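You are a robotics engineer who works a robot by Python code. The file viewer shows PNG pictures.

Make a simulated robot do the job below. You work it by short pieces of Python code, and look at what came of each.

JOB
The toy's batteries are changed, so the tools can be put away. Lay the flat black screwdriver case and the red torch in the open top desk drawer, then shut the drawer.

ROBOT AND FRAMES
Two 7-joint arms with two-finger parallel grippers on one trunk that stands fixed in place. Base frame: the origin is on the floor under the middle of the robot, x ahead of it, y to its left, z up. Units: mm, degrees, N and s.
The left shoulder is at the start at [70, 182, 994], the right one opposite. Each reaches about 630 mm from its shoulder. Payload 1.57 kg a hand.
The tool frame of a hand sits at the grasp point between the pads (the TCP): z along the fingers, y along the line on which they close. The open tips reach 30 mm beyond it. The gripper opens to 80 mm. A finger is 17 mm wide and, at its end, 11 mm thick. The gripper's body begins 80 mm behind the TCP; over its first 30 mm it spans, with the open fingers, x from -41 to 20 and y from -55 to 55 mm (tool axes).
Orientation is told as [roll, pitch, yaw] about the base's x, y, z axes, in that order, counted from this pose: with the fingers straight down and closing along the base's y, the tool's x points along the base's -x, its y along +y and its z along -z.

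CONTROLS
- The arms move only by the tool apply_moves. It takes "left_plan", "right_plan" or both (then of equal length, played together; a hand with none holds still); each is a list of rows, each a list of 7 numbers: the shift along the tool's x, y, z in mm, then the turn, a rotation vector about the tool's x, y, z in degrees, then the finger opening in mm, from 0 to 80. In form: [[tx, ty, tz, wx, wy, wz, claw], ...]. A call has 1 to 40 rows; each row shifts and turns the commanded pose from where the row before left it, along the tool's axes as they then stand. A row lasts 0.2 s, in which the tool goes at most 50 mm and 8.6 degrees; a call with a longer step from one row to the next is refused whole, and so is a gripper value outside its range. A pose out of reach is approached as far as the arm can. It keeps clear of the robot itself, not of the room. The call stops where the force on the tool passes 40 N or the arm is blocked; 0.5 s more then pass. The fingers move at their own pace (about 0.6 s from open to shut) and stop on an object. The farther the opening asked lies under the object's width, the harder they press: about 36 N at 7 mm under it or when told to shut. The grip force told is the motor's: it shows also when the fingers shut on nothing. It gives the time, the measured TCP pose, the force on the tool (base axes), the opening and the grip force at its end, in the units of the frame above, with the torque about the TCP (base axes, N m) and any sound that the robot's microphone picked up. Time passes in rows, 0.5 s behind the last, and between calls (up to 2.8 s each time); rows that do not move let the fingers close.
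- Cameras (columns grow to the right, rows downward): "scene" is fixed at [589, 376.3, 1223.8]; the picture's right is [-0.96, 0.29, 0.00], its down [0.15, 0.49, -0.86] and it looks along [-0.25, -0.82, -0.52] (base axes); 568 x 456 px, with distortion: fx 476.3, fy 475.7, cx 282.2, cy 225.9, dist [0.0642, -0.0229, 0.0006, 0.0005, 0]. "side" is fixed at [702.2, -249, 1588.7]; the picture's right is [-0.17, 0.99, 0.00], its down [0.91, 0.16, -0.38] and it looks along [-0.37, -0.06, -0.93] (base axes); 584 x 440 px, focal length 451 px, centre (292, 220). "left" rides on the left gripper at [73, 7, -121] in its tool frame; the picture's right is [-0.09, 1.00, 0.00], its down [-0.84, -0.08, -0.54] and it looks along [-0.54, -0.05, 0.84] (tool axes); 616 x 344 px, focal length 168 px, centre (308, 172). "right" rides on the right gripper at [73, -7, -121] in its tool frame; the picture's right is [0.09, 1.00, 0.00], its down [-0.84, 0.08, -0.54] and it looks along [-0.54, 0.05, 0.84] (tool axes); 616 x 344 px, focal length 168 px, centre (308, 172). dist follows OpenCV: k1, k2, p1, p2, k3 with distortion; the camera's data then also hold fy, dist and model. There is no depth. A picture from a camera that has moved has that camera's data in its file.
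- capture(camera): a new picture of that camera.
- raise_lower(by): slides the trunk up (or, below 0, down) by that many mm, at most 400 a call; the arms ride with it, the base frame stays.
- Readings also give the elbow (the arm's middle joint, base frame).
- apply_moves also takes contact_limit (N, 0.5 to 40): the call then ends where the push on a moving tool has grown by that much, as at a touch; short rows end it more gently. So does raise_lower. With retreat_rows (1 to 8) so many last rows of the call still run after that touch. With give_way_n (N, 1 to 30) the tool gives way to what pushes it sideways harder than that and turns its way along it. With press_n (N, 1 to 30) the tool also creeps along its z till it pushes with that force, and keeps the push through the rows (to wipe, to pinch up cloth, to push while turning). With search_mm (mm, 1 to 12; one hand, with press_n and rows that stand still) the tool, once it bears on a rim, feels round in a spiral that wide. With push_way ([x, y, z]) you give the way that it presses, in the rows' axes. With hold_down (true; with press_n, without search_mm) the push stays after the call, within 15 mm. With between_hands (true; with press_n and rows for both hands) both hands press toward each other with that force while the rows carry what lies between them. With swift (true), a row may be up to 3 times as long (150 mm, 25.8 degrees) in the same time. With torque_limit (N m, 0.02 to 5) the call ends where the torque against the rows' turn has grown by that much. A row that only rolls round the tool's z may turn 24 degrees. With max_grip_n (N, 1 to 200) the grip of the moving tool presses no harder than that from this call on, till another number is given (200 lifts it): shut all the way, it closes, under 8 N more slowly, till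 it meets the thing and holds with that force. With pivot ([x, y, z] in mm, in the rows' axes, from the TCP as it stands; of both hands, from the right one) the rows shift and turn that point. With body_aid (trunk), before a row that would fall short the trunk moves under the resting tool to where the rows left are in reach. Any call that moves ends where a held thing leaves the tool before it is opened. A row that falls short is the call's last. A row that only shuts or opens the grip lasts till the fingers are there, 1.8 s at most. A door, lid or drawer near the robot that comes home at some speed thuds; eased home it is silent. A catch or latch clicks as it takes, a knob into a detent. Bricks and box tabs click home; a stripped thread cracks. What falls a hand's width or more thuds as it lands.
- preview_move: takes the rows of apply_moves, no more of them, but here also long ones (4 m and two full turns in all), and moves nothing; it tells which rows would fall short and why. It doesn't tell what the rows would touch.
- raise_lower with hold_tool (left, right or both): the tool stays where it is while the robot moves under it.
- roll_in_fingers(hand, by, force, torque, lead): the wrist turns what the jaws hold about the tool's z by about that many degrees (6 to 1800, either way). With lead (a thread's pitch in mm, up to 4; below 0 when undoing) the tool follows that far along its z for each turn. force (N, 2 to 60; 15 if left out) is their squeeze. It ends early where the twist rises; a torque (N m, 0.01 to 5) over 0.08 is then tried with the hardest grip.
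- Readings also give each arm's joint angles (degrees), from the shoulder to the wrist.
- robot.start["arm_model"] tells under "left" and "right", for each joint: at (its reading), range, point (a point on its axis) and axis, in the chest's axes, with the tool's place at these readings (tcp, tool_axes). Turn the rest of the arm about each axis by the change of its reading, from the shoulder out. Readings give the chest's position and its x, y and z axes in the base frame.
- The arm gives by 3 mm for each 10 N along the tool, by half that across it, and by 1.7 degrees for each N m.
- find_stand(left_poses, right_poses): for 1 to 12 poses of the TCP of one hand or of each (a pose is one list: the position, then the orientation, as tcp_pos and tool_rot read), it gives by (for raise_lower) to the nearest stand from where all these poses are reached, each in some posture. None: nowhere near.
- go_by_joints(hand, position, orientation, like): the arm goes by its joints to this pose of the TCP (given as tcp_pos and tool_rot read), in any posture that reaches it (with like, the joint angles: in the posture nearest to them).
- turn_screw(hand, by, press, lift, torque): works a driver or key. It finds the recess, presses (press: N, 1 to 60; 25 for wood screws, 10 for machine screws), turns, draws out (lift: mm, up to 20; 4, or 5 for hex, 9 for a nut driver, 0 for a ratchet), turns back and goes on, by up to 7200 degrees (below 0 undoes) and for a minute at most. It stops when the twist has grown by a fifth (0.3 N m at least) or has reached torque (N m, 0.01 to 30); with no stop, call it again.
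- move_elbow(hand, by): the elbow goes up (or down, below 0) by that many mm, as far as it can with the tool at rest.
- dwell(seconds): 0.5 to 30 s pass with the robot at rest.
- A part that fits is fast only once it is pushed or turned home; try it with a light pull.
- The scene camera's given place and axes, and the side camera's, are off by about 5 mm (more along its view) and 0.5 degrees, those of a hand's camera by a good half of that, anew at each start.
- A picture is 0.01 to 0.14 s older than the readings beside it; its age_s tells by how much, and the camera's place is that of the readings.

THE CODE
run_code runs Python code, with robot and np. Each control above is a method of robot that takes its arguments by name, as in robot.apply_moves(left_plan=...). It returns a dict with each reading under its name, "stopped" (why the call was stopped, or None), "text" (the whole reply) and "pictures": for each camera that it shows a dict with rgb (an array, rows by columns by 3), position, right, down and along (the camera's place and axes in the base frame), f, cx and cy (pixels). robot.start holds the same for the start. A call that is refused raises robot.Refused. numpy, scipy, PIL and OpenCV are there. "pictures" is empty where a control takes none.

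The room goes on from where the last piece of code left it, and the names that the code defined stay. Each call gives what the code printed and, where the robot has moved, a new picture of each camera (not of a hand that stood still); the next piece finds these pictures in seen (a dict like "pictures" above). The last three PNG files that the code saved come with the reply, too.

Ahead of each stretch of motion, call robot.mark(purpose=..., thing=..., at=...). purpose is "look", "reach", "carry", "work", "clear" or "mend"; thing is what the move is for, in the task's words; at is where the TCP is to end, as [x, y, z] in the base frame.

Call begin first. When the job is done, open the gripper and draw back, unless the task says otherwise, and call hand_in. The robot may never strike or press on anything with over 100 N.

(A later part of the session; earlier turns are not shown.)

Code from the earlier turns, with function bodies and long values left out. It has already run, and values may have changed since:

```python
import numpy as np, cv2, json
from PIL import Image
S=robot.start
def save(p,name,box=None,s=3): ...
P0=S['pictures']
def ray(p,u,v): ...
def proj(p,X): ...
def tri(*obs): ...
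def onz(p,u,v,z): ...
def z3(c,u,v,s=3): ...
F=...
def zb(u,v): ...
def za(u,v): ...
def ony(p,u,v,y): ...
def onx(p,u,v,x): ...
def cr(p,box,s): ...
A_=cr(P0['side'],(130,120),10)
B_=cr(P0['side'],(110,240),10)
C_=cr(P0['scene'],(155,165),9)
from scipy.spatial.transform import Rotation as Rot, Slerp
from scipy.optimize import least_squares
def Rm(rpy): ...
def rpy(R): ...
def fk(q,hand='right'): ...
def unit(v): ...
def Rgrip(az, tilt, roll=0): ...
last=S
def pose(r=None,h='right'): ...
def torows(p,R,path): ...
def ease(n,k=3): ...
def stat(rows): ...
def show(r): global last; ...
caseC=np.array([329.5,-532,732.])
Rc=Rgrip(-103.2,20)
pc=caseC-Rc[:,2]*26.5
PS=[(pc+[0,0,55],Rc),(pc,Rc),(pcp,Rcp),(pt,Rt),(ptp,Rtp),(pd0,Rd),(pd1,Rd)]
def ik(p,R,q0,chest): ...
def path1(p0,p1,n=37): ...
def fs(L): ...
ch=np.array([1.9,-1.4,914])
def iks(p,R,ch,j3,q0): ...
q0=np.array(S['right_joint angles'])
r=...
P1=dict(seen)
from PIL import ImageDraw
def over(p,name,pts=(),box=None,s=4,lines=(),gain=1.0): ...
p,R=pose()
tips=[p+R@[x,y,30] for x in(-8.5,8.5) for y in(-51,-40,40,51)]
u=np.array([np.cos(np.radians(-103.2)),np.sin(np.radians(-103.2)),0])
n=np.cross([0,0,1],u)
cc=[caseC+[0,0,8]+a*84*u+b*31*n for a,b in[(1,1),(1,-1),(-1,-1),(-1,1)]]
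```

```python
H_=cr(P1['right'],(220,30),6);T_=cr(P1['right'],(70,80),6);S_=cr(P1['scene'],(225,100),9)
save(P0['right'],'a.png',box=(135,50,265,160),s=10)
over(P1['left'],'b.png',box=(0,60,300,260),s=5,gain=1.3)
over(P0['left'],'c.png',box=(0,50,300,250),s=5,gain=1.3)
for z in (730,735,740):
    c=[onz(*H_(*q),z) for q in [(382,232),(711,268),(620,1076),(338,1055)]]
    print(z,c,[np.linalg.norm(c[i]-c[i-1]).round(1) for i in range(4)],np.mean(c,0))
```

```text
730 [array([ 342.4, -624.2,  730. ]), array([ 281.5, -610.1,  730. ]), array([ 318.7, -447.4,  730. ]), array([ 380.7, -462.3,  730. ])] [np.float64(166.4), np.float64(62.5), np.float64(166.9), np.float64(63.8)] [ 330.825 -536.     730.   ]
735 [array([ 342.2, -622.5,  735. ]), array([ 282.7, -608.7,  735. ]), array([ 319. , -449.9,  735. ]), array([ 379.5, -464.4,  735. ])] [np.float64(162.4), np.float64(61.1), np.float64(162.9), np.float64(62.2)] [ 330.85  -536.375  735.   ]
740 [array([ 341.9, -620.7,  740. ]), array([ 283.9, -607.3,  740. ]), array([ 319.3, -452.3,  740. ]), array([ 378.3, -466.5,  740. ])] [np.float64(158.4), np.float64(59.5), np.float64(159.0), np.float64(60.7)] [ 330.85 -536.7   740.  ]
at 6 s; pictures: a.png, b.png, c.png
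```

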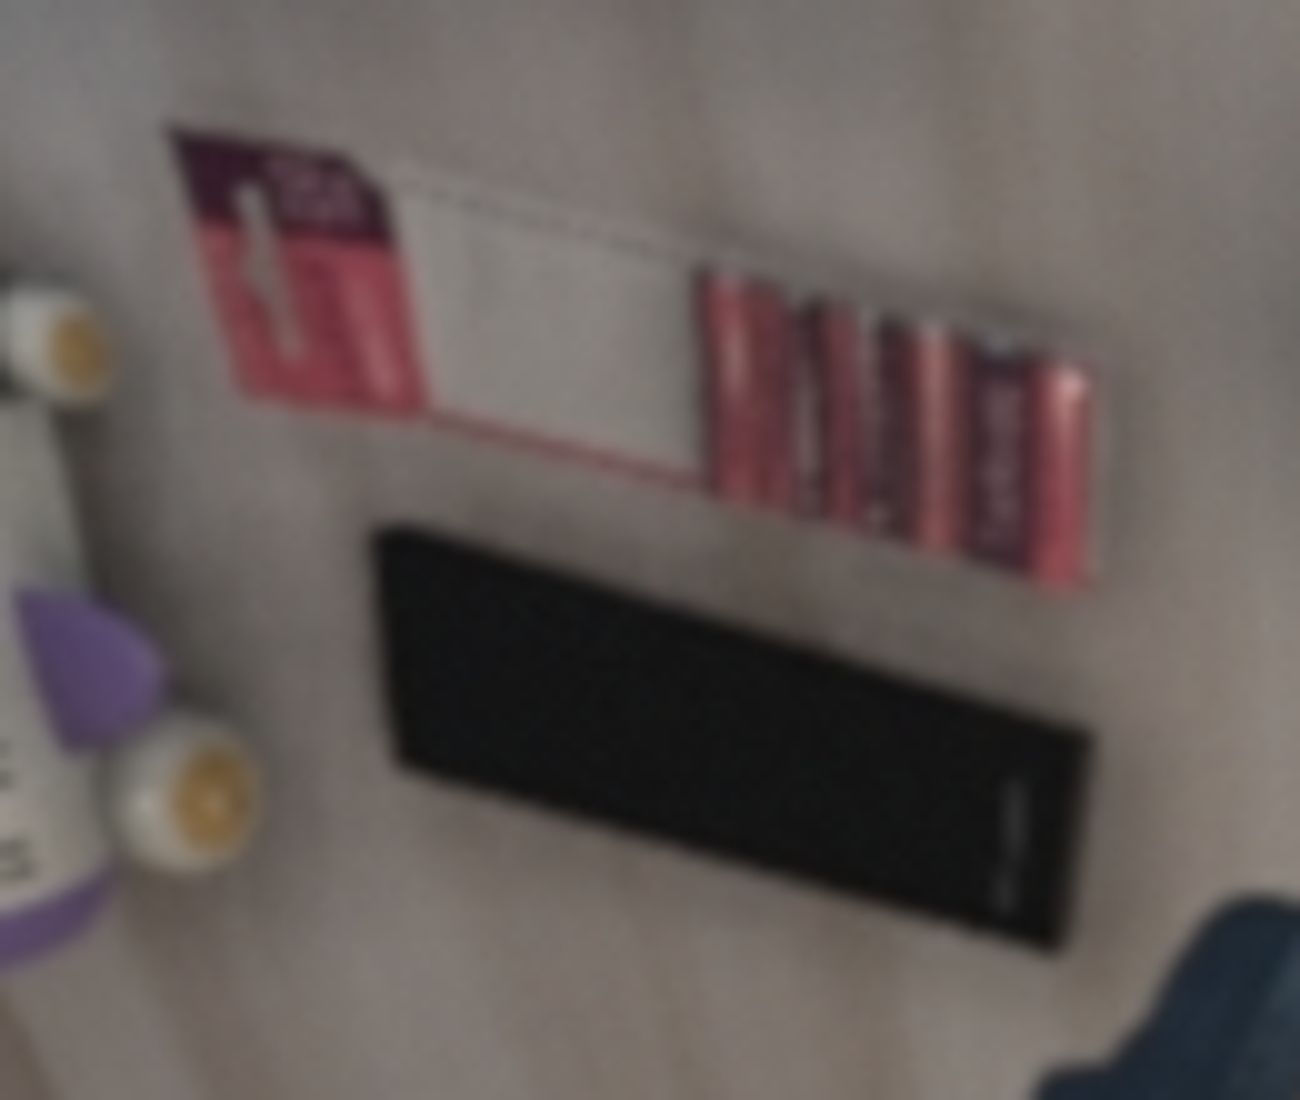

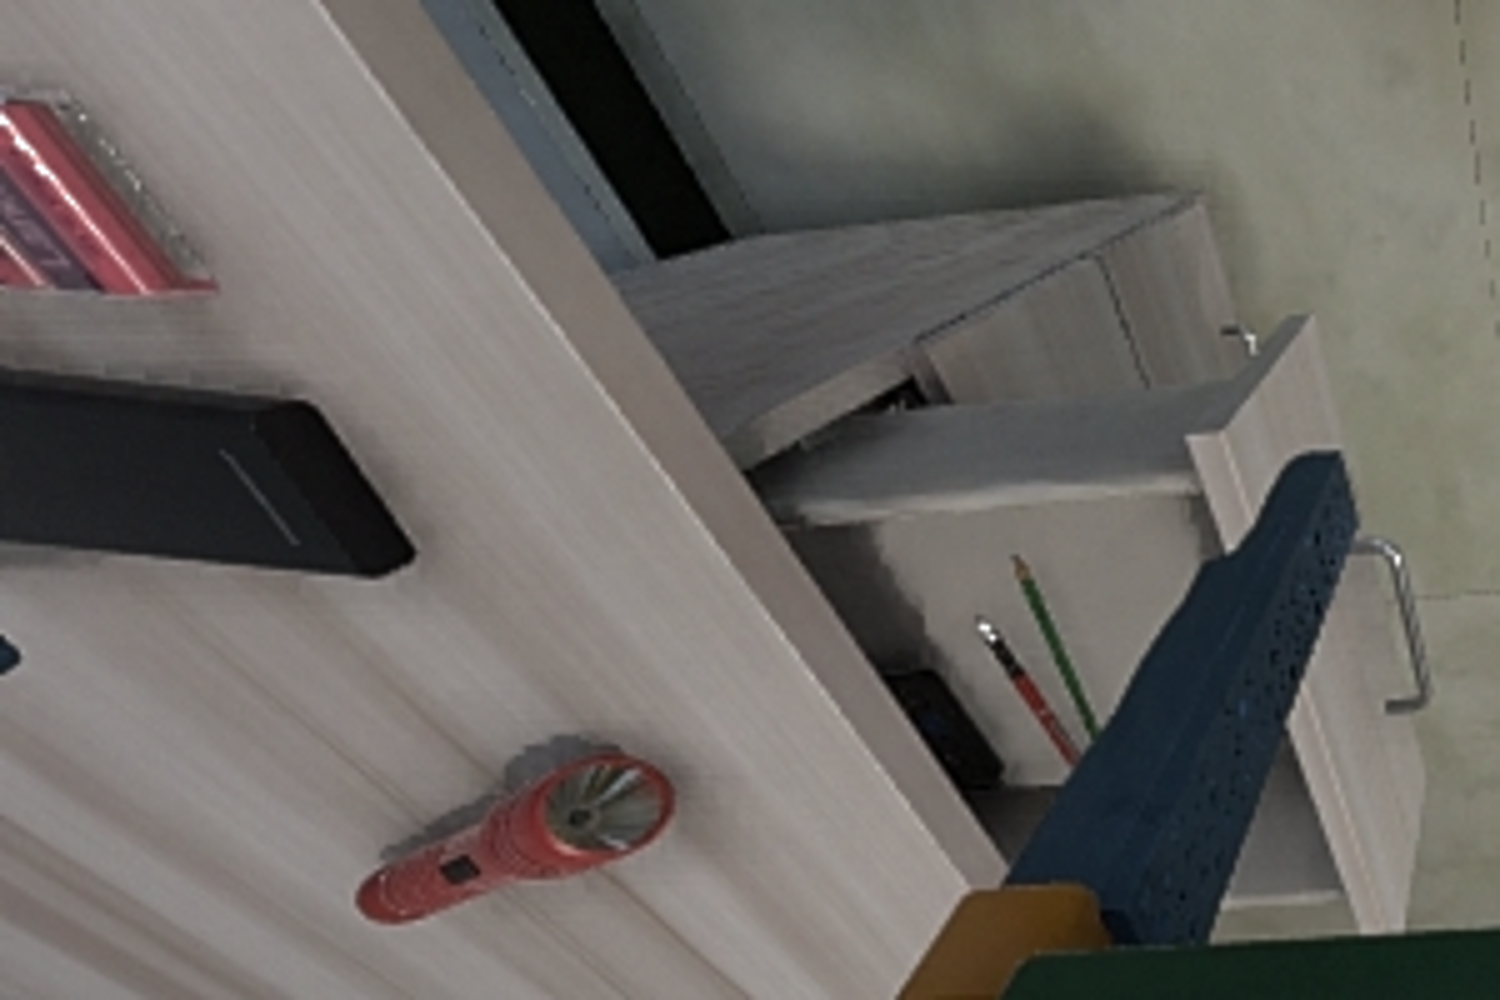

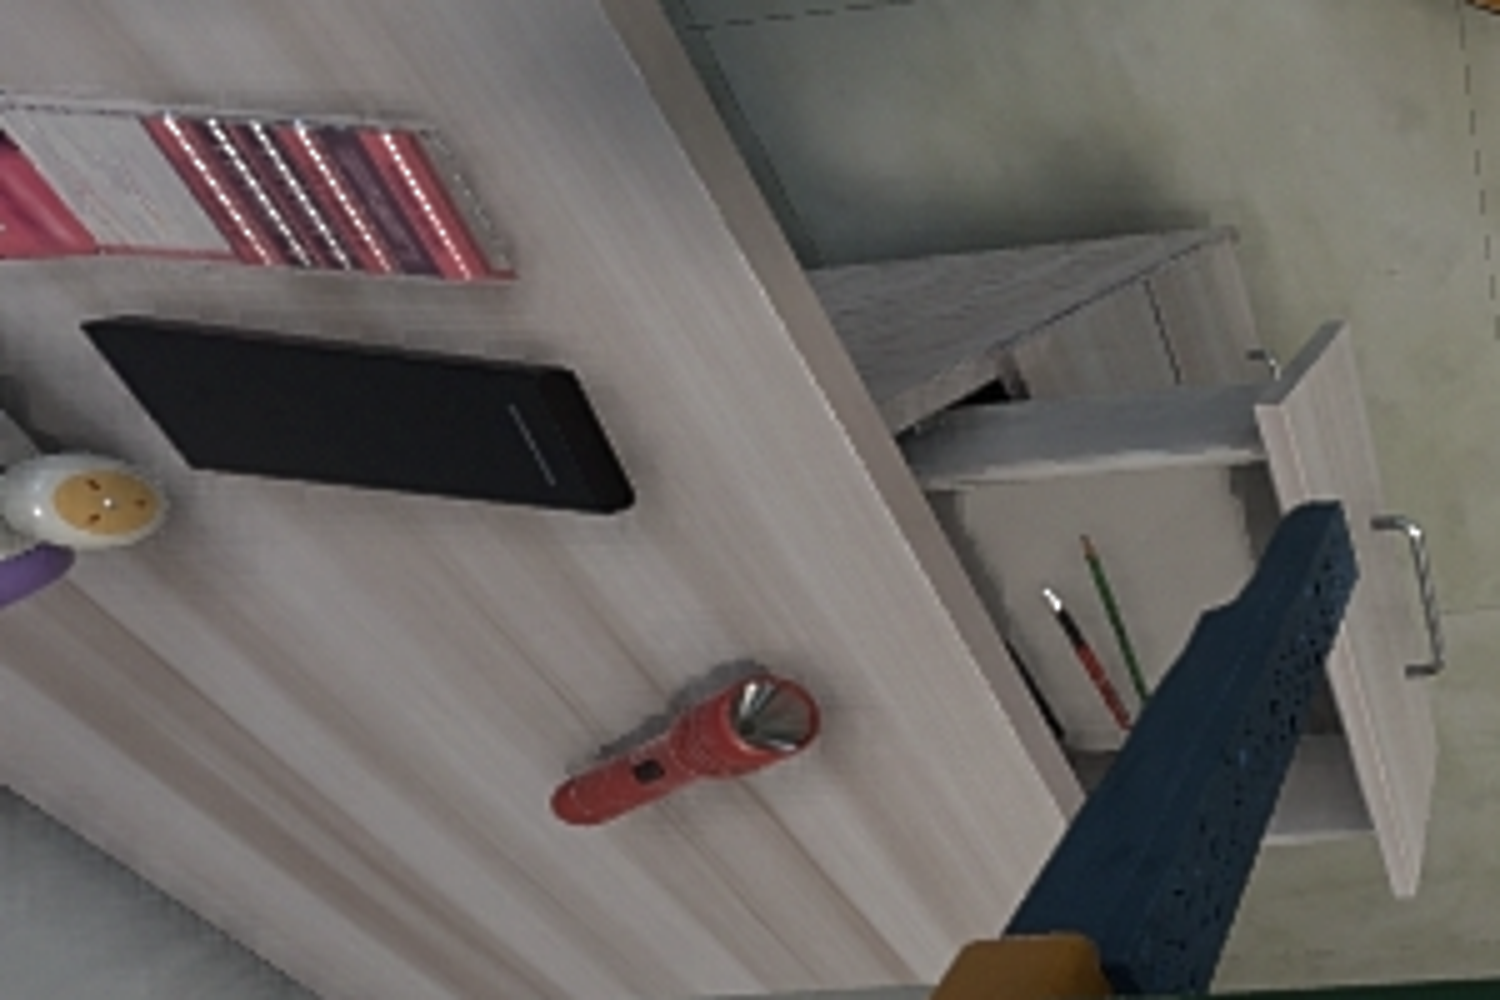

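```python
for PP in (P0,P1):
    for k in PP: PP[k]['name']=k
R0_=cr(P0['right'],(135,50),10);L1_=cr(P1['left'],(0,60),5);L0_=cr(P0['left'],(0,50),5)
OB={
'logo':[H_(485,1012),R0_(1012,845),L1_(260,498),L0_(533,445),A_(886,800),C_(1058,391)],
'packP':[H_(1096,85),R0_(163,125),A_(325,127),C_(1408,81)],
'packR':[H_(812,100),R0_(245,400),A_(240,330),C_(1215,101)],
'packN':[H_(760,1040),L1_(220,287),L0_(518,277),A_(1070,590),C_(1355,462)],
'packW':[H_(825,335),R0_(432,408),L0_(100,247),A_(424,372)],
'caseA':[H_(338,1055),R0_(1060,957),L1_(370,580),L0_(605,515),C_(945,428)],
'caseB':[H_(620,1076),L1_(255,418),L0_(535,380),A_(1026,706),C_(1218,424)],
'caseC':[H_(711,268),R0_(368,540),L0_(78,325),A_(312,422),C_(1160,117)],
'caseD':[H_(382,232),R0_(395,765),L0_(190,468),A_(166,660),C_(926,122)],
'switch':[T_(480,625),L1_(460,870),L0_(648,771),B_(615,295),C_(333,322)],
'lens':[L1_(608,806),L0_(775,714),B_(1008,268),C_(482,510)],
'corner':F['desk corner front'],
'dfar':[za(117,864),zb(760,1220),L0_(1412,896)],
'dnear':[za(1512,552),zb(898,138),L0_(1279,405),L1_(1222,432),z3('right',1031,435)],
'dnearlow':[za(1497,940),L0_(1343,322),L1_(1310,315)],
'pencil':[za(970,517),L0_(1085,535),L1_(1015,555)],
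'pen':[za(843,460),L0_(1045,587),L1_(977,615)],
'h1':[za(1108,928),L0_(1376,523)],
'h2':[za(670,1036),L0_(1408,669),L1_(1390,706)],
}
p,R=pose()
KN=[(p+R@[8.5,-40,30],H_(283,660)),(p+R@[8.5,40,30],H_(785,702)),(p+R@[-8.5,-40,30],H_(287,748)),(p+R@[-8.5,40,30],H_(766,788)),
    (p+R@[-8.5,-45,30],S_(256,741)),(p+R@[-8.5,45,30],S_(634,728))]
def adj(p,x):
    B=np.column_stack([p['right'],p['down'],p['along']]);q=dict(p);q['position']=p['position']+B@x[:3]
    B=B@Rot.from_rotvec(x[3:],degrees=True).as_matrix();q['right'],q['down'],q['along']=B.T;return q
CN=['scene','side','left','right']
SG=np.array([[5,5,8,.5,.5,.5]]*2+[[2.5,2.5,4,.3,.3,.3]]*2)
def bundle(OB,KN):
    ks=list(OB);X0=np.array([tri(*OB[k])[0] for k in ks])
    def f(x):
        c=x[:24].reshape(4,6);X=x[24:].reshape(-1,3);r=[(c/SG).ravel()]
        for k,Y in zip(ks,X):
            for p,u,v in OB[k]: r.append((proj(adj(p,c[CN.index(p['name'])]),Y)-[u,v])/.5)
        for Y,(p,u,v) in KN: r.append((proj(adj(p,c[CN.index(p['name'])]),Y)-[u,v])/.6)
        return np.concatenate(r)
    s=least_squares(f,np.r_[np.zeros(24),X0.ravel()],loss='soft_l1')
    sd=np.sqrt(np.diag(np.linalg.inv(s.jac.T@s.jac)))
    c=s.x[:24].reshape(4,6);print(c.round(2),np.sqrt(np.mean(s.fun**2)))
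    for k,Y,e in zip(ks,s.x[24:].reshape(-1,3),sd[24:].reshape(-1,3)):print(k,Y.round(1),e.round(1))
    return dict(zip(CN,c)),dict(zip(ks,s.x[24:].reshape(-1,3)))
CAL,PT=bundle(OB,KN)
```

```text
[[ 0.56  3.81  2.78  0.14  0.06 -0.07]
 [-3.52  0.18  6.59 -0.19  0.04 -0.2 ]
 [-5.01 -2.27  4.87  0.12 -0.12  0.07]
 [ 0.29  0.13 -0.45 -0.25 -0.1  -0.04]] 0.7293285893334737
logo [ 346.4 -468.9  737.1] [0.6 0.7 1.2]
packP [ 204.6 -632.3  725.5] [1.1 1.1 1.6]
packR [ 258.7 -636.4  725.4] [0.9 1.2 1.8]
packN [ 284.2 -445.4  719.8] [0.7 0.8 1.2]
packW [ 257.9 -596.5  720.5] [0.9 1.  1.7]
caseA [ 379.8 -463.   735.3] [0.6 0.7 1.2]
caseB [ 319.6 -448.1  735. ] [0.7 0.9 1.2]
caseC [ 283.5 -607.4  737.5] [0.7 1.  1.5]
caseD [ 342.2 -621.5  736.9] [0.6 1.2 1.5]
switch [ 511.1 -518.6  753.8] [0.9 0.8 1.2]
lens [ 489.8 -447.8  741.6] [1.  1.6 1.8]
corner [ 743.8 -348.5  719.8] [1.9 1.9 2.6]
dfar [ 721.7 -166.2  688.4] [2.1 2.1 2.5]
dnear [ 371.8 -167.1  689.9] [1.3 1.6 2. ]
dnearlow [ 371.1 -167.8  538.6] [1.6 2.1 3.2]
pencil [ 488.8 -369.9  560.7] [1.4 2.4 2.8]
pen [ 525.9 -410.8  562.4] [1.5 2.8 3.2]
h1 [ 487.3 -163.9  586.7] [1.7 2.6 3.5]
h2 [ 605.6 -164.1  586.2] [1.9 2.2 2.9]
at 6 s; pictures: none, as the robot has not moved
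```

```python
def fl(v): return [float(x) for x in v]
def line(p1,R1,w,n,k=2,start=None):
    p0,Ra=start or pose();sl=Slerp([0,1],Rot.from_matrix([Ra,R1]))
    return [(p0+(np.array(p1)-p0)*s,sl(min(1,s)).as_matrix(),w) for s in ease(n,k)]
def brief(r):
    global last;last=r
    print('stopped',r['stopped'],{k[6:]:r[k] for k in r if k.startswith('right_')})
    for l in r['text'].split('\n'):
        if not l.startswith(('left_','right_','chest axes','trunk','clock')):print(l)
def go(path,**kw):
    rows=torows(*pose(),path);stat(rows);r=robot.apply_moves(right_plan=rows,**kw);brief(r);return r
Rc=Rgrip(-103.1,20);pc=np.array([331.3,-535,753.8])-u*9
robot.mark(purpose="reach",thing="flat black screwdriver case",at=fl(pc))
r=go(line(pc,Rc,76,6))
if r['stopped'] is None and abs(r['right_ft_force'][2])<4:
    r=robot.apply_moves(right_plan=[[0,0,0,0,0,0,50]]);brief(r)
```

```text
6 rows; max 12.4 0.05
stopped None {'tcp_pos': [333.8, -526.2, 752.4], 'tool_rot': [-0.1, 20.0, 76.5], 'ft_force': [-1.0, -0.2, 0.8], 'wrist_torque': [0.02, 0.03, 0.01], 'width': 76.0, 'grip_force': 0.0, 'joint angles': [97.9, 70.9, -87.5, 56.4, -113.8, 98.5, 85.5], 'elbow': [160.5, -380.5, 919.4]}
right joints allow a turn about the tool's z of: [90.0, -250.0]
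chest position: [1.3, -1.9, 904.4]
stopped None {'tcp_pos': [334.2, -526.1, 752.2], 'tool_rot': [-0.1, 20.1, 76.5], 'ft_force': [0.2, -1.1, 1.1], 'mean force': [-0.63, -0.41, 0.8], 'wrist_torque': [0.02, 0.0, -0.02], 'width': 64.6, 'grip_force': 36.0, 'joint angles': [97.9, 70.6, -87.5, 55.9, -113.8, 98.4, 85.3], 'elbow': [164.5, -381.8, 918.8]}
right joints allow a turn about the tool's z of: [90.0, -250.0]
chest position: [1.2, -1.8, 904.4]
at 8 s; pictures: scene, right, side
```

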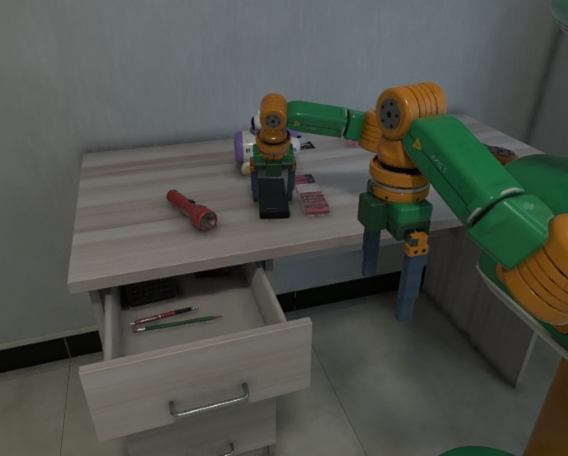

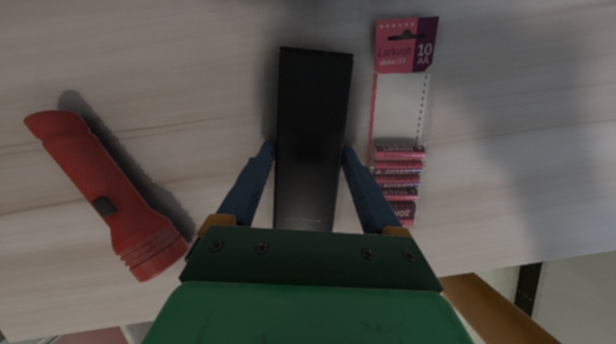

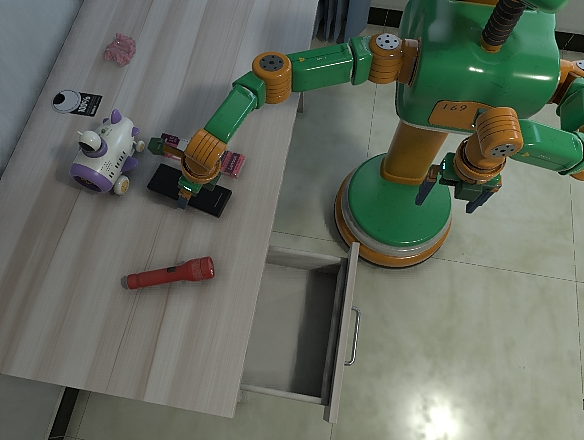

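```python
P2=dict(seen)
for k in P2:P2[k]['name']=k
def cal(p): return adj(p,CAL[p['name']])
def c_(o): return (cal(o[0]),o[1],o[2])
z=655
print('near wall out/in',onz(*c_(zb(560,190)),z),onz(*c_(zb(555,218)),z),onz(*c_(za(1300,405)),z),onz(*c_(za(1270,410)),z),onz(*c_(L1_(1000,506)),z))
print('far in',onz(*c_(zb(430,1022)),z),onz(*c_(za(310,600)),z),'front wall in',onz(*c_(zb(668,1062)),z),onz(*c_(zb(785,258)),z))
print('floor/front',onz(*c_(zb(760,330)),557),onz(*c_(zb(666,1040)),557),'floor/near',onz(*c_(zb(560,292)),557),onz(*c_(za(1190,470)),557))
print('panel inner',onz(*c_(zb(858,133)),690),onz(*c_(zb(716,1213)),690),'desk edge',onz(*c_(zb(378,10)),720),onz(*c_(zb(138,1188)),720))
print('pencil end',onz(*c_(za(438,605)),561))
from scipy.interpolate import PchipInterpolator
def curve(W,n,k=2,T=None):
    # W: rows of x,y,z,az,tilt,roll,width
    W=np.array(W,float)
    if T is None:
        d=np.sqrt((np.linalg.norm(np.diff(W[:,:3],axis=0),axis=1)/40)**2+(np.linalg.norm(np.diff(W[:,3:6],axis=0),axis=1)/8)**2);T=np.r_[0,np.cumsum(d)]/d.sum()
    f=PchipInterpolator(T,W)
    return [(v[:3],Rgrip(*v[3:6]),float(np.clip(v[6],0,80))) for v in f(ease(n,k))]
pg,Rg=pose()
W=[[*pg,-103.5,20,0,50],[336,-520,785,-103,20,0,50],[360,-465,818,-88,20,0,50],[430,-340,818,-40,20,0,50],[490,-265,790,-5,20,0,50],[501,-256,745,0,20,0,50]]
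pa=curve(W,20)
rows=torows(*pose(),pa+[(np.array([501,-256,z]),Rgrip(0,20),50) for z in (700,650,610,585)]);stat(rows)
print(robot.preview_move(right_plan=rows)['text'])
```

```text
near wall out/in [ 400.  -280.6  655. ] [ 410.7 -280.6  655. ] [ 396.9 -283.6  655. ] [ 406.3 -284.   655. ] [ 411.1 -290.6  655. ]
far in [ 683.4 -275.2  655. ] [ 685.1 -284.2  655. ] front wall in [ 681.8 -198.2  655. ] [ 410.9 -197.5  655. ]
floor/front [ 411.  -197.3  557. ] [ 672.8 -194.2  557. ] floor/near [ 409.6 -276.6  557. ] [ 410.4 -375.5  557. ]
panel inner [ 372.5 -180.7  690. ] [ 721.9 -179.6  690. ] desk edge [ 368.1 -350.9  720. ] [ 744.1 -349.2  720. ]
pencil end [ 661.8 -379.3  561. ]
24 rows; max 50.0 7.12
every row is in reach
at 8 s; pictures: scene, side
```

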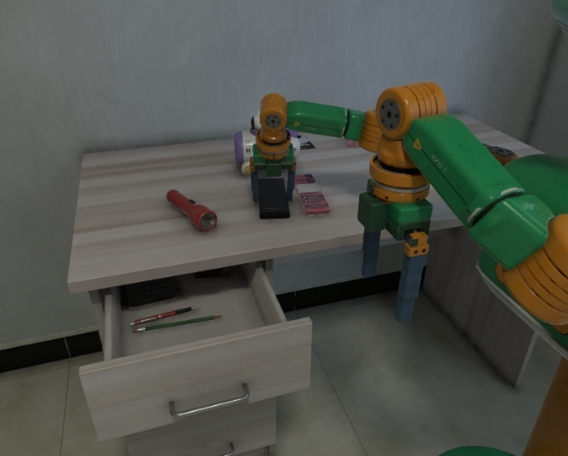

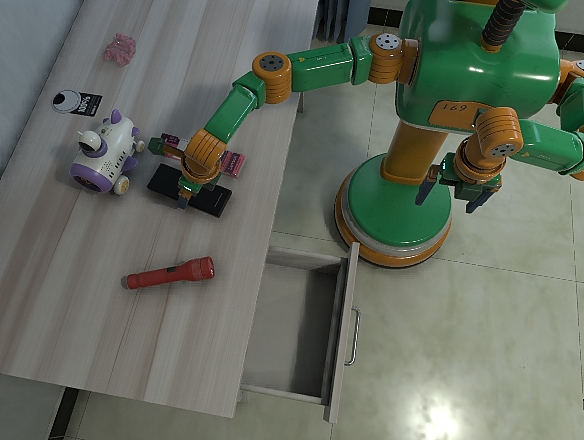

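```python
robot.mark(purpose="carry",thing="flat black screwdriver case",at=[501,-256,590])
r=go(pa)
```

```text
20 rows; max 27.9 7.12
stopped None {'tcp_pos': [499.9, -255.5, 745.8], 'tool_rot': [0.0, 19.9, -179.7], 'ft_force': [-0.4, 0.5, -1.5], 'wrist_torque': [0.02, 0.05, 0.03], 'width': 64.6, 'grip_force': 35.8, 'joint angles': [93.0, 45.8, -83.7, 72.3, -99.5, 80.8, 26.4], 'elbow': [234.8, -319.6, 914.3]}
right joints allow a turn about the tool's z of: [150.0, -190.0]
chest position: [2.7, -1.0, 902.8]
at 13 s; pictures: scene, right, side
```

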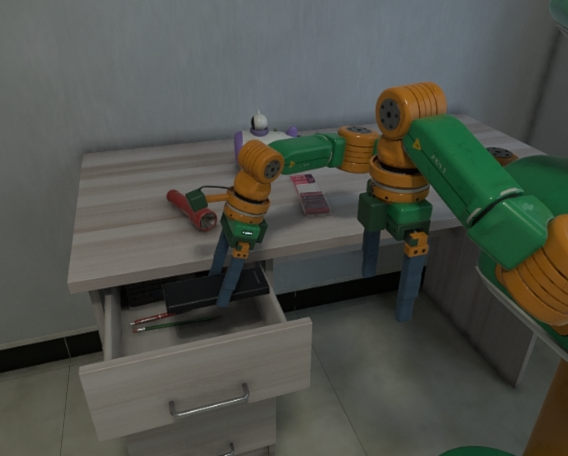

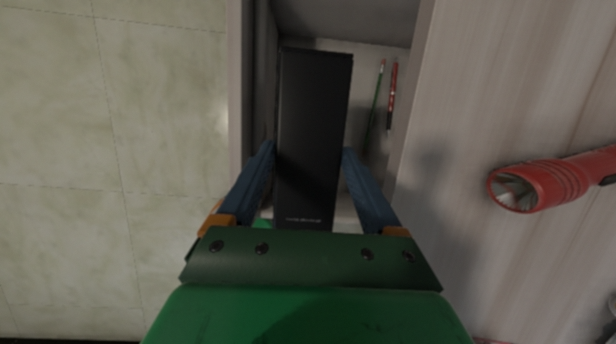

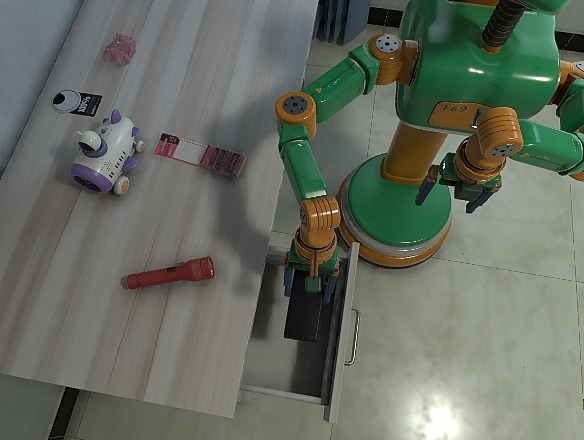

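```python
P3=dict(seen)
for k in P3:P3[k]['name']=k
def seg(a,b): return [np.array(a)+(np.array(b,float)-a)*s for s in np.linspace(0,1,8)]
LN=[seg([410,-197.5,655],[683,-197.5,655]),seg([410,-197.5,557],[683,-197.5,557]),seg([683,-197.5,557],[683,-420,557]),seg([410,-197.5,655],[410,-350,655]),seg([372,-180,690],[722,-180,690]),seg([372,-350,720],[744,-349,720])]
over(cal(P3['right']),'a.png',[PT['pencil'],[661.8,-379.3,561]],box=(210,0,450,240),s=5,gain=1.6,lines=LN)
over(cal(P3['right']),'b.png',[PT['lens'],PT['switch']],box=(460,120,616,240),s=7,gain=1.3)
over(cal(P2['right']),'c.png',[PT['lens'],PT['switch']],box=(10,90,220,300),s=5,gain=1.5)
```

```text
at 13 s; pictures: a.png, b.png, c.png
```

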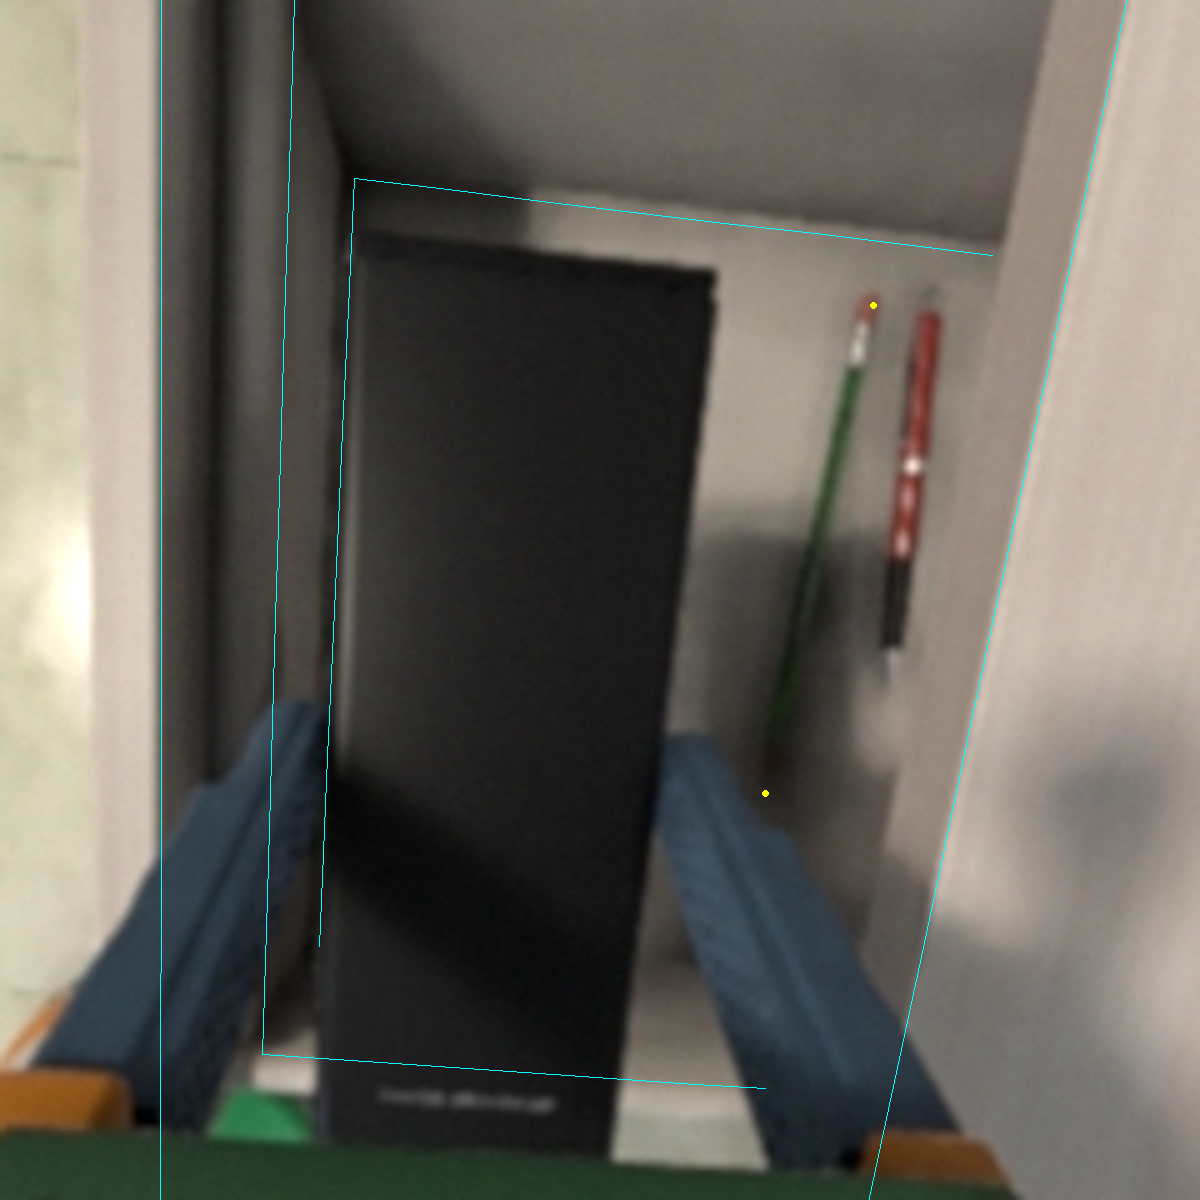

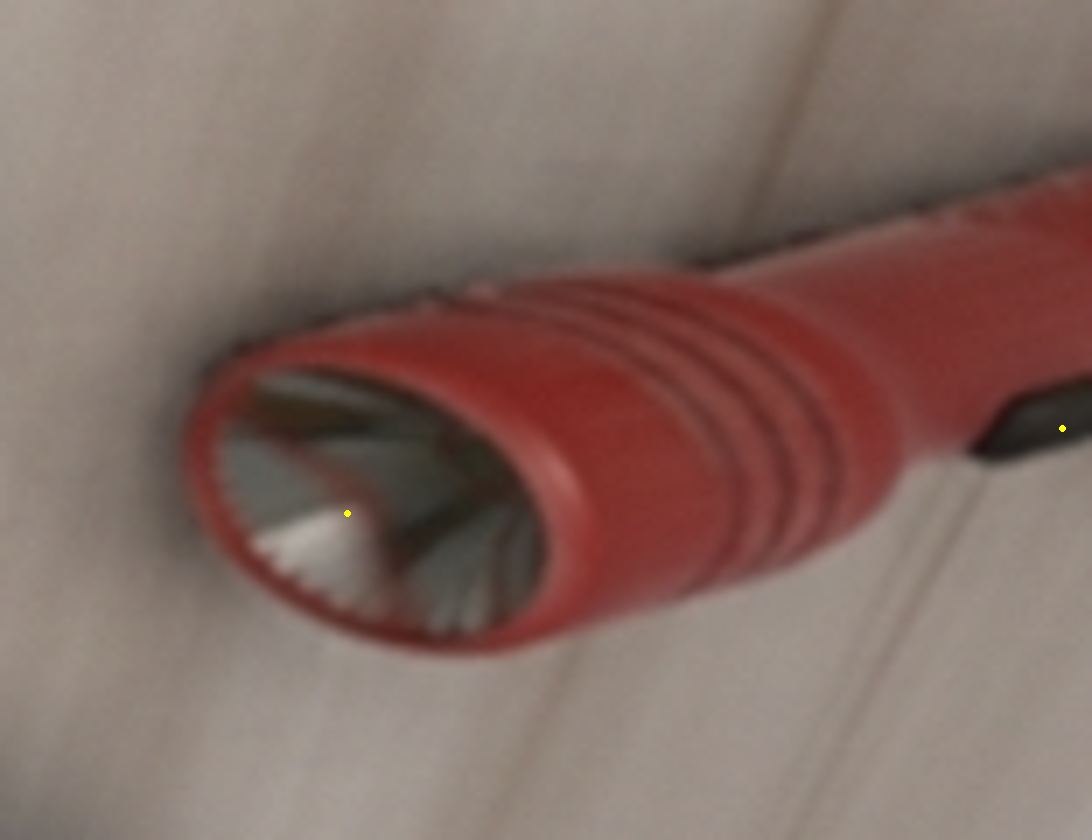

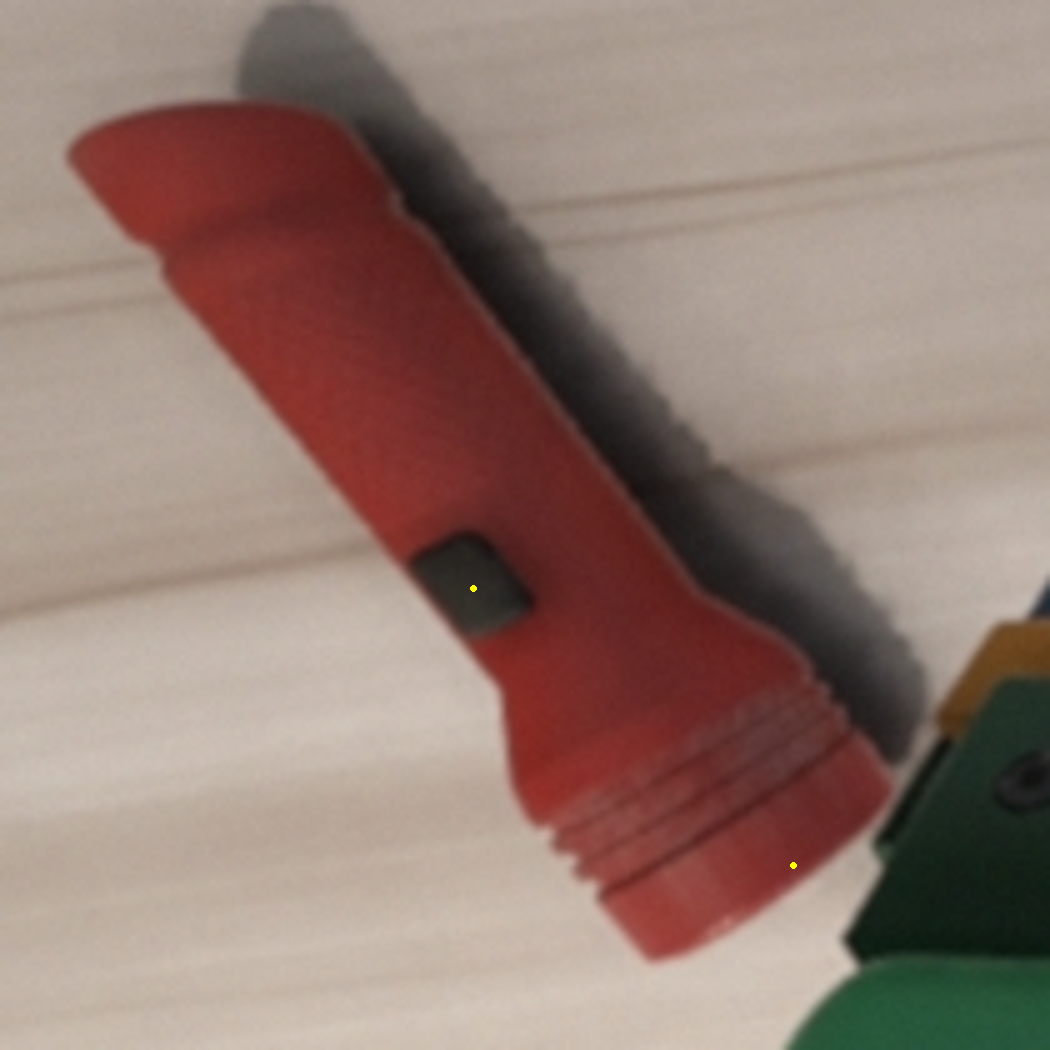

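```python
Rcp=Rgrip(0,20.1)
r=go(line([501,-256,606],Rcp,50,8))
if r['stopped'] is None:
    r=go(line([501,-256,582],Rcp,50,12,k=0),contact_limit=3)
```

```text
8 rows; max 23.3 0.06
stopped None {'tcp_pos': [501.9, -255.9, 606.5], 'tool_rot': [0.1, 20.0, 179.6], 'ft_force': [0.6, -0.2, -2.0], 'wrist_torque': [0.03, 0.03, 0.0], 'width': 64.6, 'grip_force': 35.8, 'joint angles': [73.5, 42.1, -87.8, 65.1, -107.1, 58.6, 27.6], 'elbow': [243.2, -311.9, 856.7]}
right joints allow a turn about the tool's z of: [150.0, -200.0]
chest position: [2.7, -1.0, 902.8]
12 rows; max 2.0 0.04
stopped stopped in row 12 (right hand): the force on the tool changed by as much as was asked; the commanded pose now lies on the row's line, as far along as the tool got {'tcp_pos': [502.0, -256.5, 588.7], 'tool_rot': [0.0, 20.1, -180.0], 'ft_force': [-0.8, 0.2, -0.4], 'wrist_torque': [0.0, 0.11, 0.01], 'width': 64.6, 'grip_force': 35.9, 'joint angles': [70.7, 41.0, -88.0, 62.6, -107.5, 55.4, 26.5], 'elbow': [239.2, -308.3, 846.9]}
right joints allow a turn about the tool's z of: [150.0, -200.0]
chest position: [2.5, -0.8, 902.7]
stopped in row 12 (right hand): the force on the tool changed by as much as was asked; the commanded pose now lies on the row's line, as far along as the tool got
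at 18 s; pictures: scene, right, side
```

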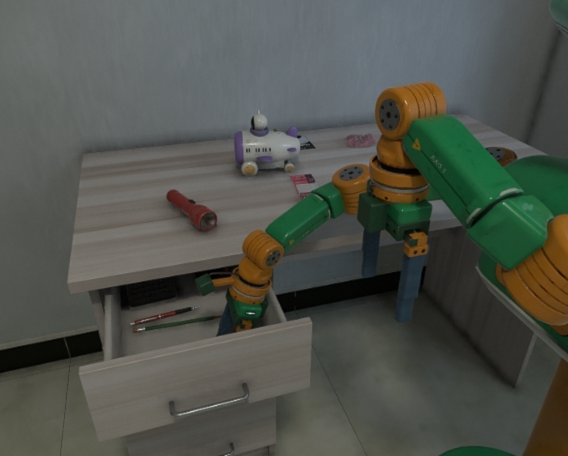

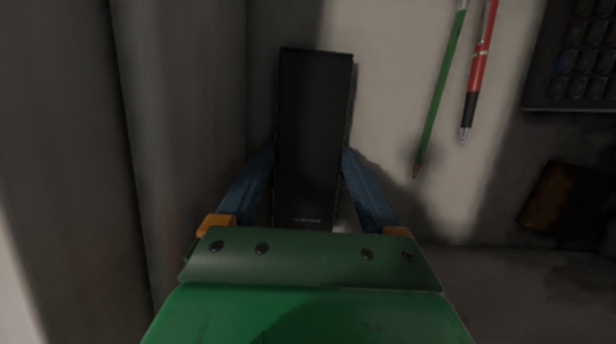

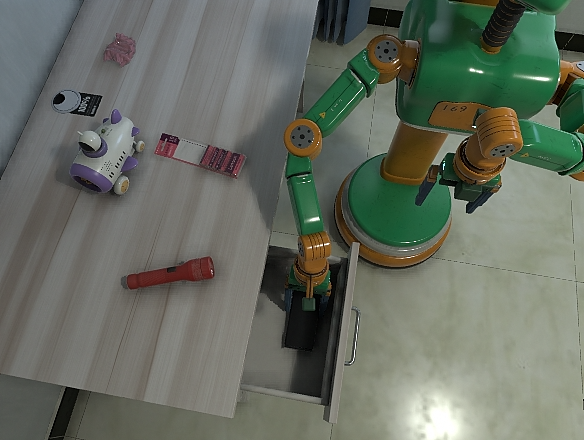

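```python
P4=dict(seen)
for k in P4:P4[k]['name']=k
print('pencil',onz(cal(P4['right']),414,179,560),onz(cal(P4['right']),461,10,560))
# silhouette edge points of the barrel and head
T2=cr(P2['right'],(10,90),5);T3=cr(P3['right'],(460,120),7)
barrel=[T2(170,280),T2(300,437),T2(490,672),T2(435,240),T2(560,405),T2(685,575),T_(225,355),T_(330,497),T_(485,707),T_(420,305),T_(530,460),T_(650,635),
        B_(330,325),B_(450,300),B_(690,260),B_(330,474),B_(480,445),B_(700,402),C_(215,252),C_(280,303),C_(165,345),C_(270,430),T3(900,222),T3(1080,172)]
head=[T2(600,898),T2(645,955),T2(855,730),T2(888,778),B_(930,175),B_(960,392),B_(840,193),B_(850,410),T3(330,325),T3(620,620),T3(720,585),C_(480,395),C_(340,525)]
def dl(o,A,a):
    c,d=ray(*c_(o));m=unit(np.cross(d,a));return abs((c-A)@m)
def ax(x):
    return np.array([x[0],-518,x[1]]),np.array([np.cos(x[2])*np.cos(x[3]),np.sin(x[2])*np.cos(x[3]),np.sin(x[3])])
def f(x):
    A,a=ax(x);return [dl(o,A,a)-x[4] for o in barrel]+[dl(o,A,a)-x[5] for o in head]
s=least_squares(f,[515,739,np.radians(-69.5),-.05,15,22],loss='soft_l1');TA,Ta=ax(s.x)
print(TA,Ta,np.degrees(s.x[2:4]),s.x[4:],s.fun.round(1))
def along(o):
    c,d=ray(*c_(o));return np.linalg.lstsq(np.column_stack([Ta,-d]),c-TA,rcond=None)[0][0].round(1)
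print('tail',along(T2(205,140)),along(B_(190,420)),'neck',along(T2(598,640)),along(B_(712,330)),'head start',along(T2(665,740)),'front',along(T2(772,877)),along(B_(1008,268)),along(T3(385,500)))
sw=PT['switch']-TA;print('switch',sw@Ta,sw-(sw@Ta)*Ta)
```

```text
pencil [ 491.3 -369.9  560. ] [ 642.3 -376.3  560. ]
[ 516.24364367 -518.          737.63260085] [ 0.34198131 -0.93775631 -0.06051348] [-69.96408075  -3.46928661] [14.2509246  21.08587222] [ 0.5  0.2  0.2  0.2  0.3  0.   0.4  0.3  0.1  0.1  0.5  0.3 -0.1  0.4
 -0.4 -0.3 -0.5 -0.9 -0.5 -1.7 -2.6 -1.1  1.4  1.1  0.2  0.4  0.2 -0.2
  0.4 -0.5  0.1 -1.   2.6 -0.1 -0.7 -0.1 -0.1]
tail 87.0 85.4 neck -17.7 -16.3 head start -40.4 front -74.5 -74.4 -70.5
switch -2.1416148230399767 [-4.39467151 -2.6367004  16.02431283]
at 18 s; pictures: none, as the robot has not moved
```

```python
Rt=Rgrip(-70,48,10);G=TA+4*Ta;pt=G-Rt[:,2]*24.5
ah=unit([Ta[0],Ta[1],0]);upt=unit(-(Rt[:,2]-(Rt[:,2]@ah)*ah))
pre=pt+upt*45-ah*8
p,R=pose()
W=[[*p,0,20.1,0,73],[501,-257,650,0,20.1,0,73],[498,-262,730,-3,22,0,73],[492,-315,810,-25,31,3,60],[490,-410,826,-52,42,8,44],[*pre,-70,48,10,44]]
pb=curve(W,21)
rows=torows(*pose(),pb+[(pt,Rt,44)]);stat(rows);t=robot.preview_move(right_plan=rows)['text'];print(t,pt,pre)
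if t.startswith('every'):
    robot.mark(purpose="clear",thing="flat black screwdriver case",at=[498,-262,730])
    r=robot.apply_moves(right_plan=[[0,0,0,0,0,0,73]]);brief(r)
    if r['right_width']>71:
        robot.mark(purpose="reach",thing="red torch",at=fl(pt))
        r=go(pb)
```

```text
22 rows; max 45.7 5.99
every row is in reach [ 508.70933474 -505.61563749  753.53518964] [ 498.65577638 -500.76660586  797.856887  ]
stopped None {'tcp_pos': [502.2, -256.9, 589.1], 'tool_rot': [-0.1, 20.2, 180.0], 'ft_force': [-0.3, 0.2, 0.7], 'mean force': [0.31, 0.26, -0.05], 'wrist_torque': [0.01, 0.01, -0.03], 'width': 72.7, 'grip_force': 0.1, 'joint angles': [70.8, 40.9, -87.9, 62.3, -107.2, 55.4, 26.2], 'elbow': [239.2, -308.3, 846.9]}
right joints allow a turn about the tool's z of: [150.0, -200.0]
chest position: [2.4, -0.9, 902.8]
21 rows; max 33.6 5.99
stopped None {'tcp_pos': [498.7, -500.5, 795.3], 'tool_rot': [-14.6, 46.9, 99.0], 'ft_force': [0.1, -0.3, -0.9], 'wrist_torque': [-0.01, 0.01, 0.02], 'width': 43.8, 'grip_force': 0.1, 'joint angles': [93.1, 52.8, -85.4, 54.0, -136.4, 74.3, 79.2], 'elbow': [218.9, -343.3, 913.0]}
right joints allow a turn about the tool's z of: [100.0, -260.0]
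chest position: [2.5, -1.4, 902.8]
at 24 s; pictures: scene, right, side
```

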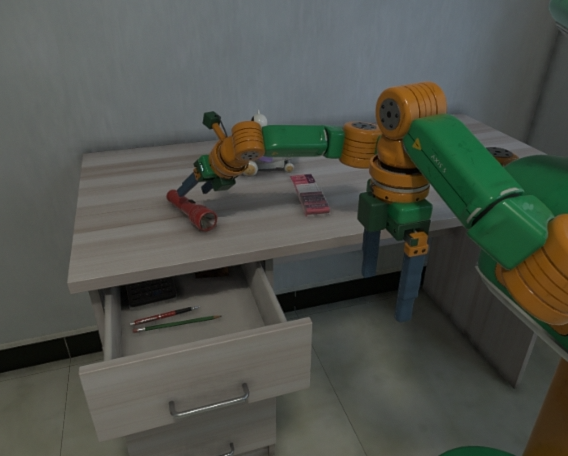

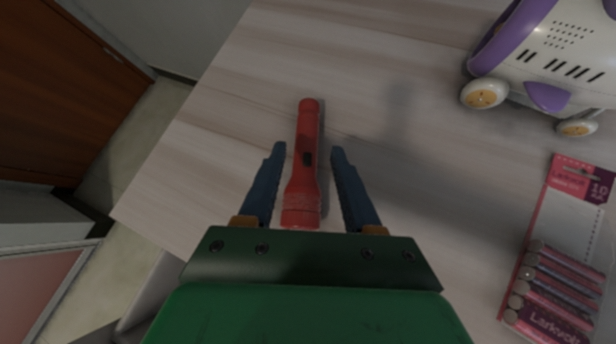

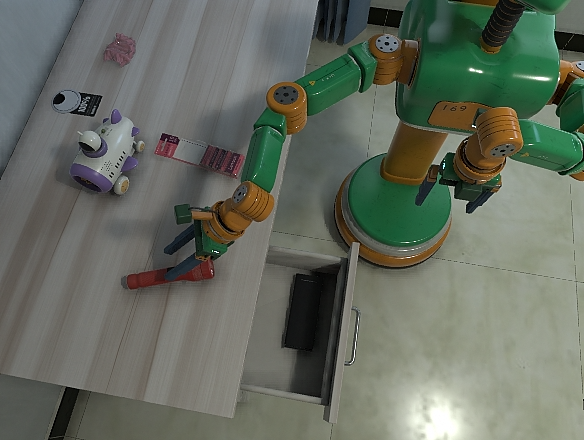

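```python
def keep():
    P=dict(seen)
    for k in P:P[k]['name']=k
    return P
P5=keep();p,R=pose()
yy=Rt[:,1]
over(cal(P5['right']),'a.png',[G,PT['switch']]+[p+R@[x,y,30] for x in(-8.5,8.5) for y in(-22,22)],box=(240,85,380,240),s=7,gain=1.5,
 lines=[seg(TA-17*Ta+k*14.3*yy,TA+87*Ta+k*14.3*yy) for k in(-1,1)]+[seg(TA-73*Ta+k*21.1*yy,TA-40*Ta+k*21.1*yy) for k in(-1,1)])
print(P5['right']['position'],p+R@[73,-7,-121])
print([ (pt+Rt@[x,y,30]).round(1) for x in(-8.5,) for y in(-32,-21,21,32)], (pt+Rt@[-41,0,-80]).round(1))
over(cal(P5['side']),'b.png',box=(230,230,380,420),s=5,gain=1.6,lines=[[[x,y,573] for x,y in[(429,-289.3),(593,-289.3),(593,-224.5),(429,-224.5),(429,-289.3)]]])
```

```text
[ 469.4 -469.4  930.9] [ 469.4922932  -467.75987904  929.81391877]
[array([ 548.3, -508.9,  733.1]), array([ 538.1, -512.6,  731.2]), array([ 499.3, -526.7,  723.9]), array([ 489.1, -530.4,  722. ])] [ 475.2 -425.3  776.2]
at 24 s; pictures: a.png, b.png
```

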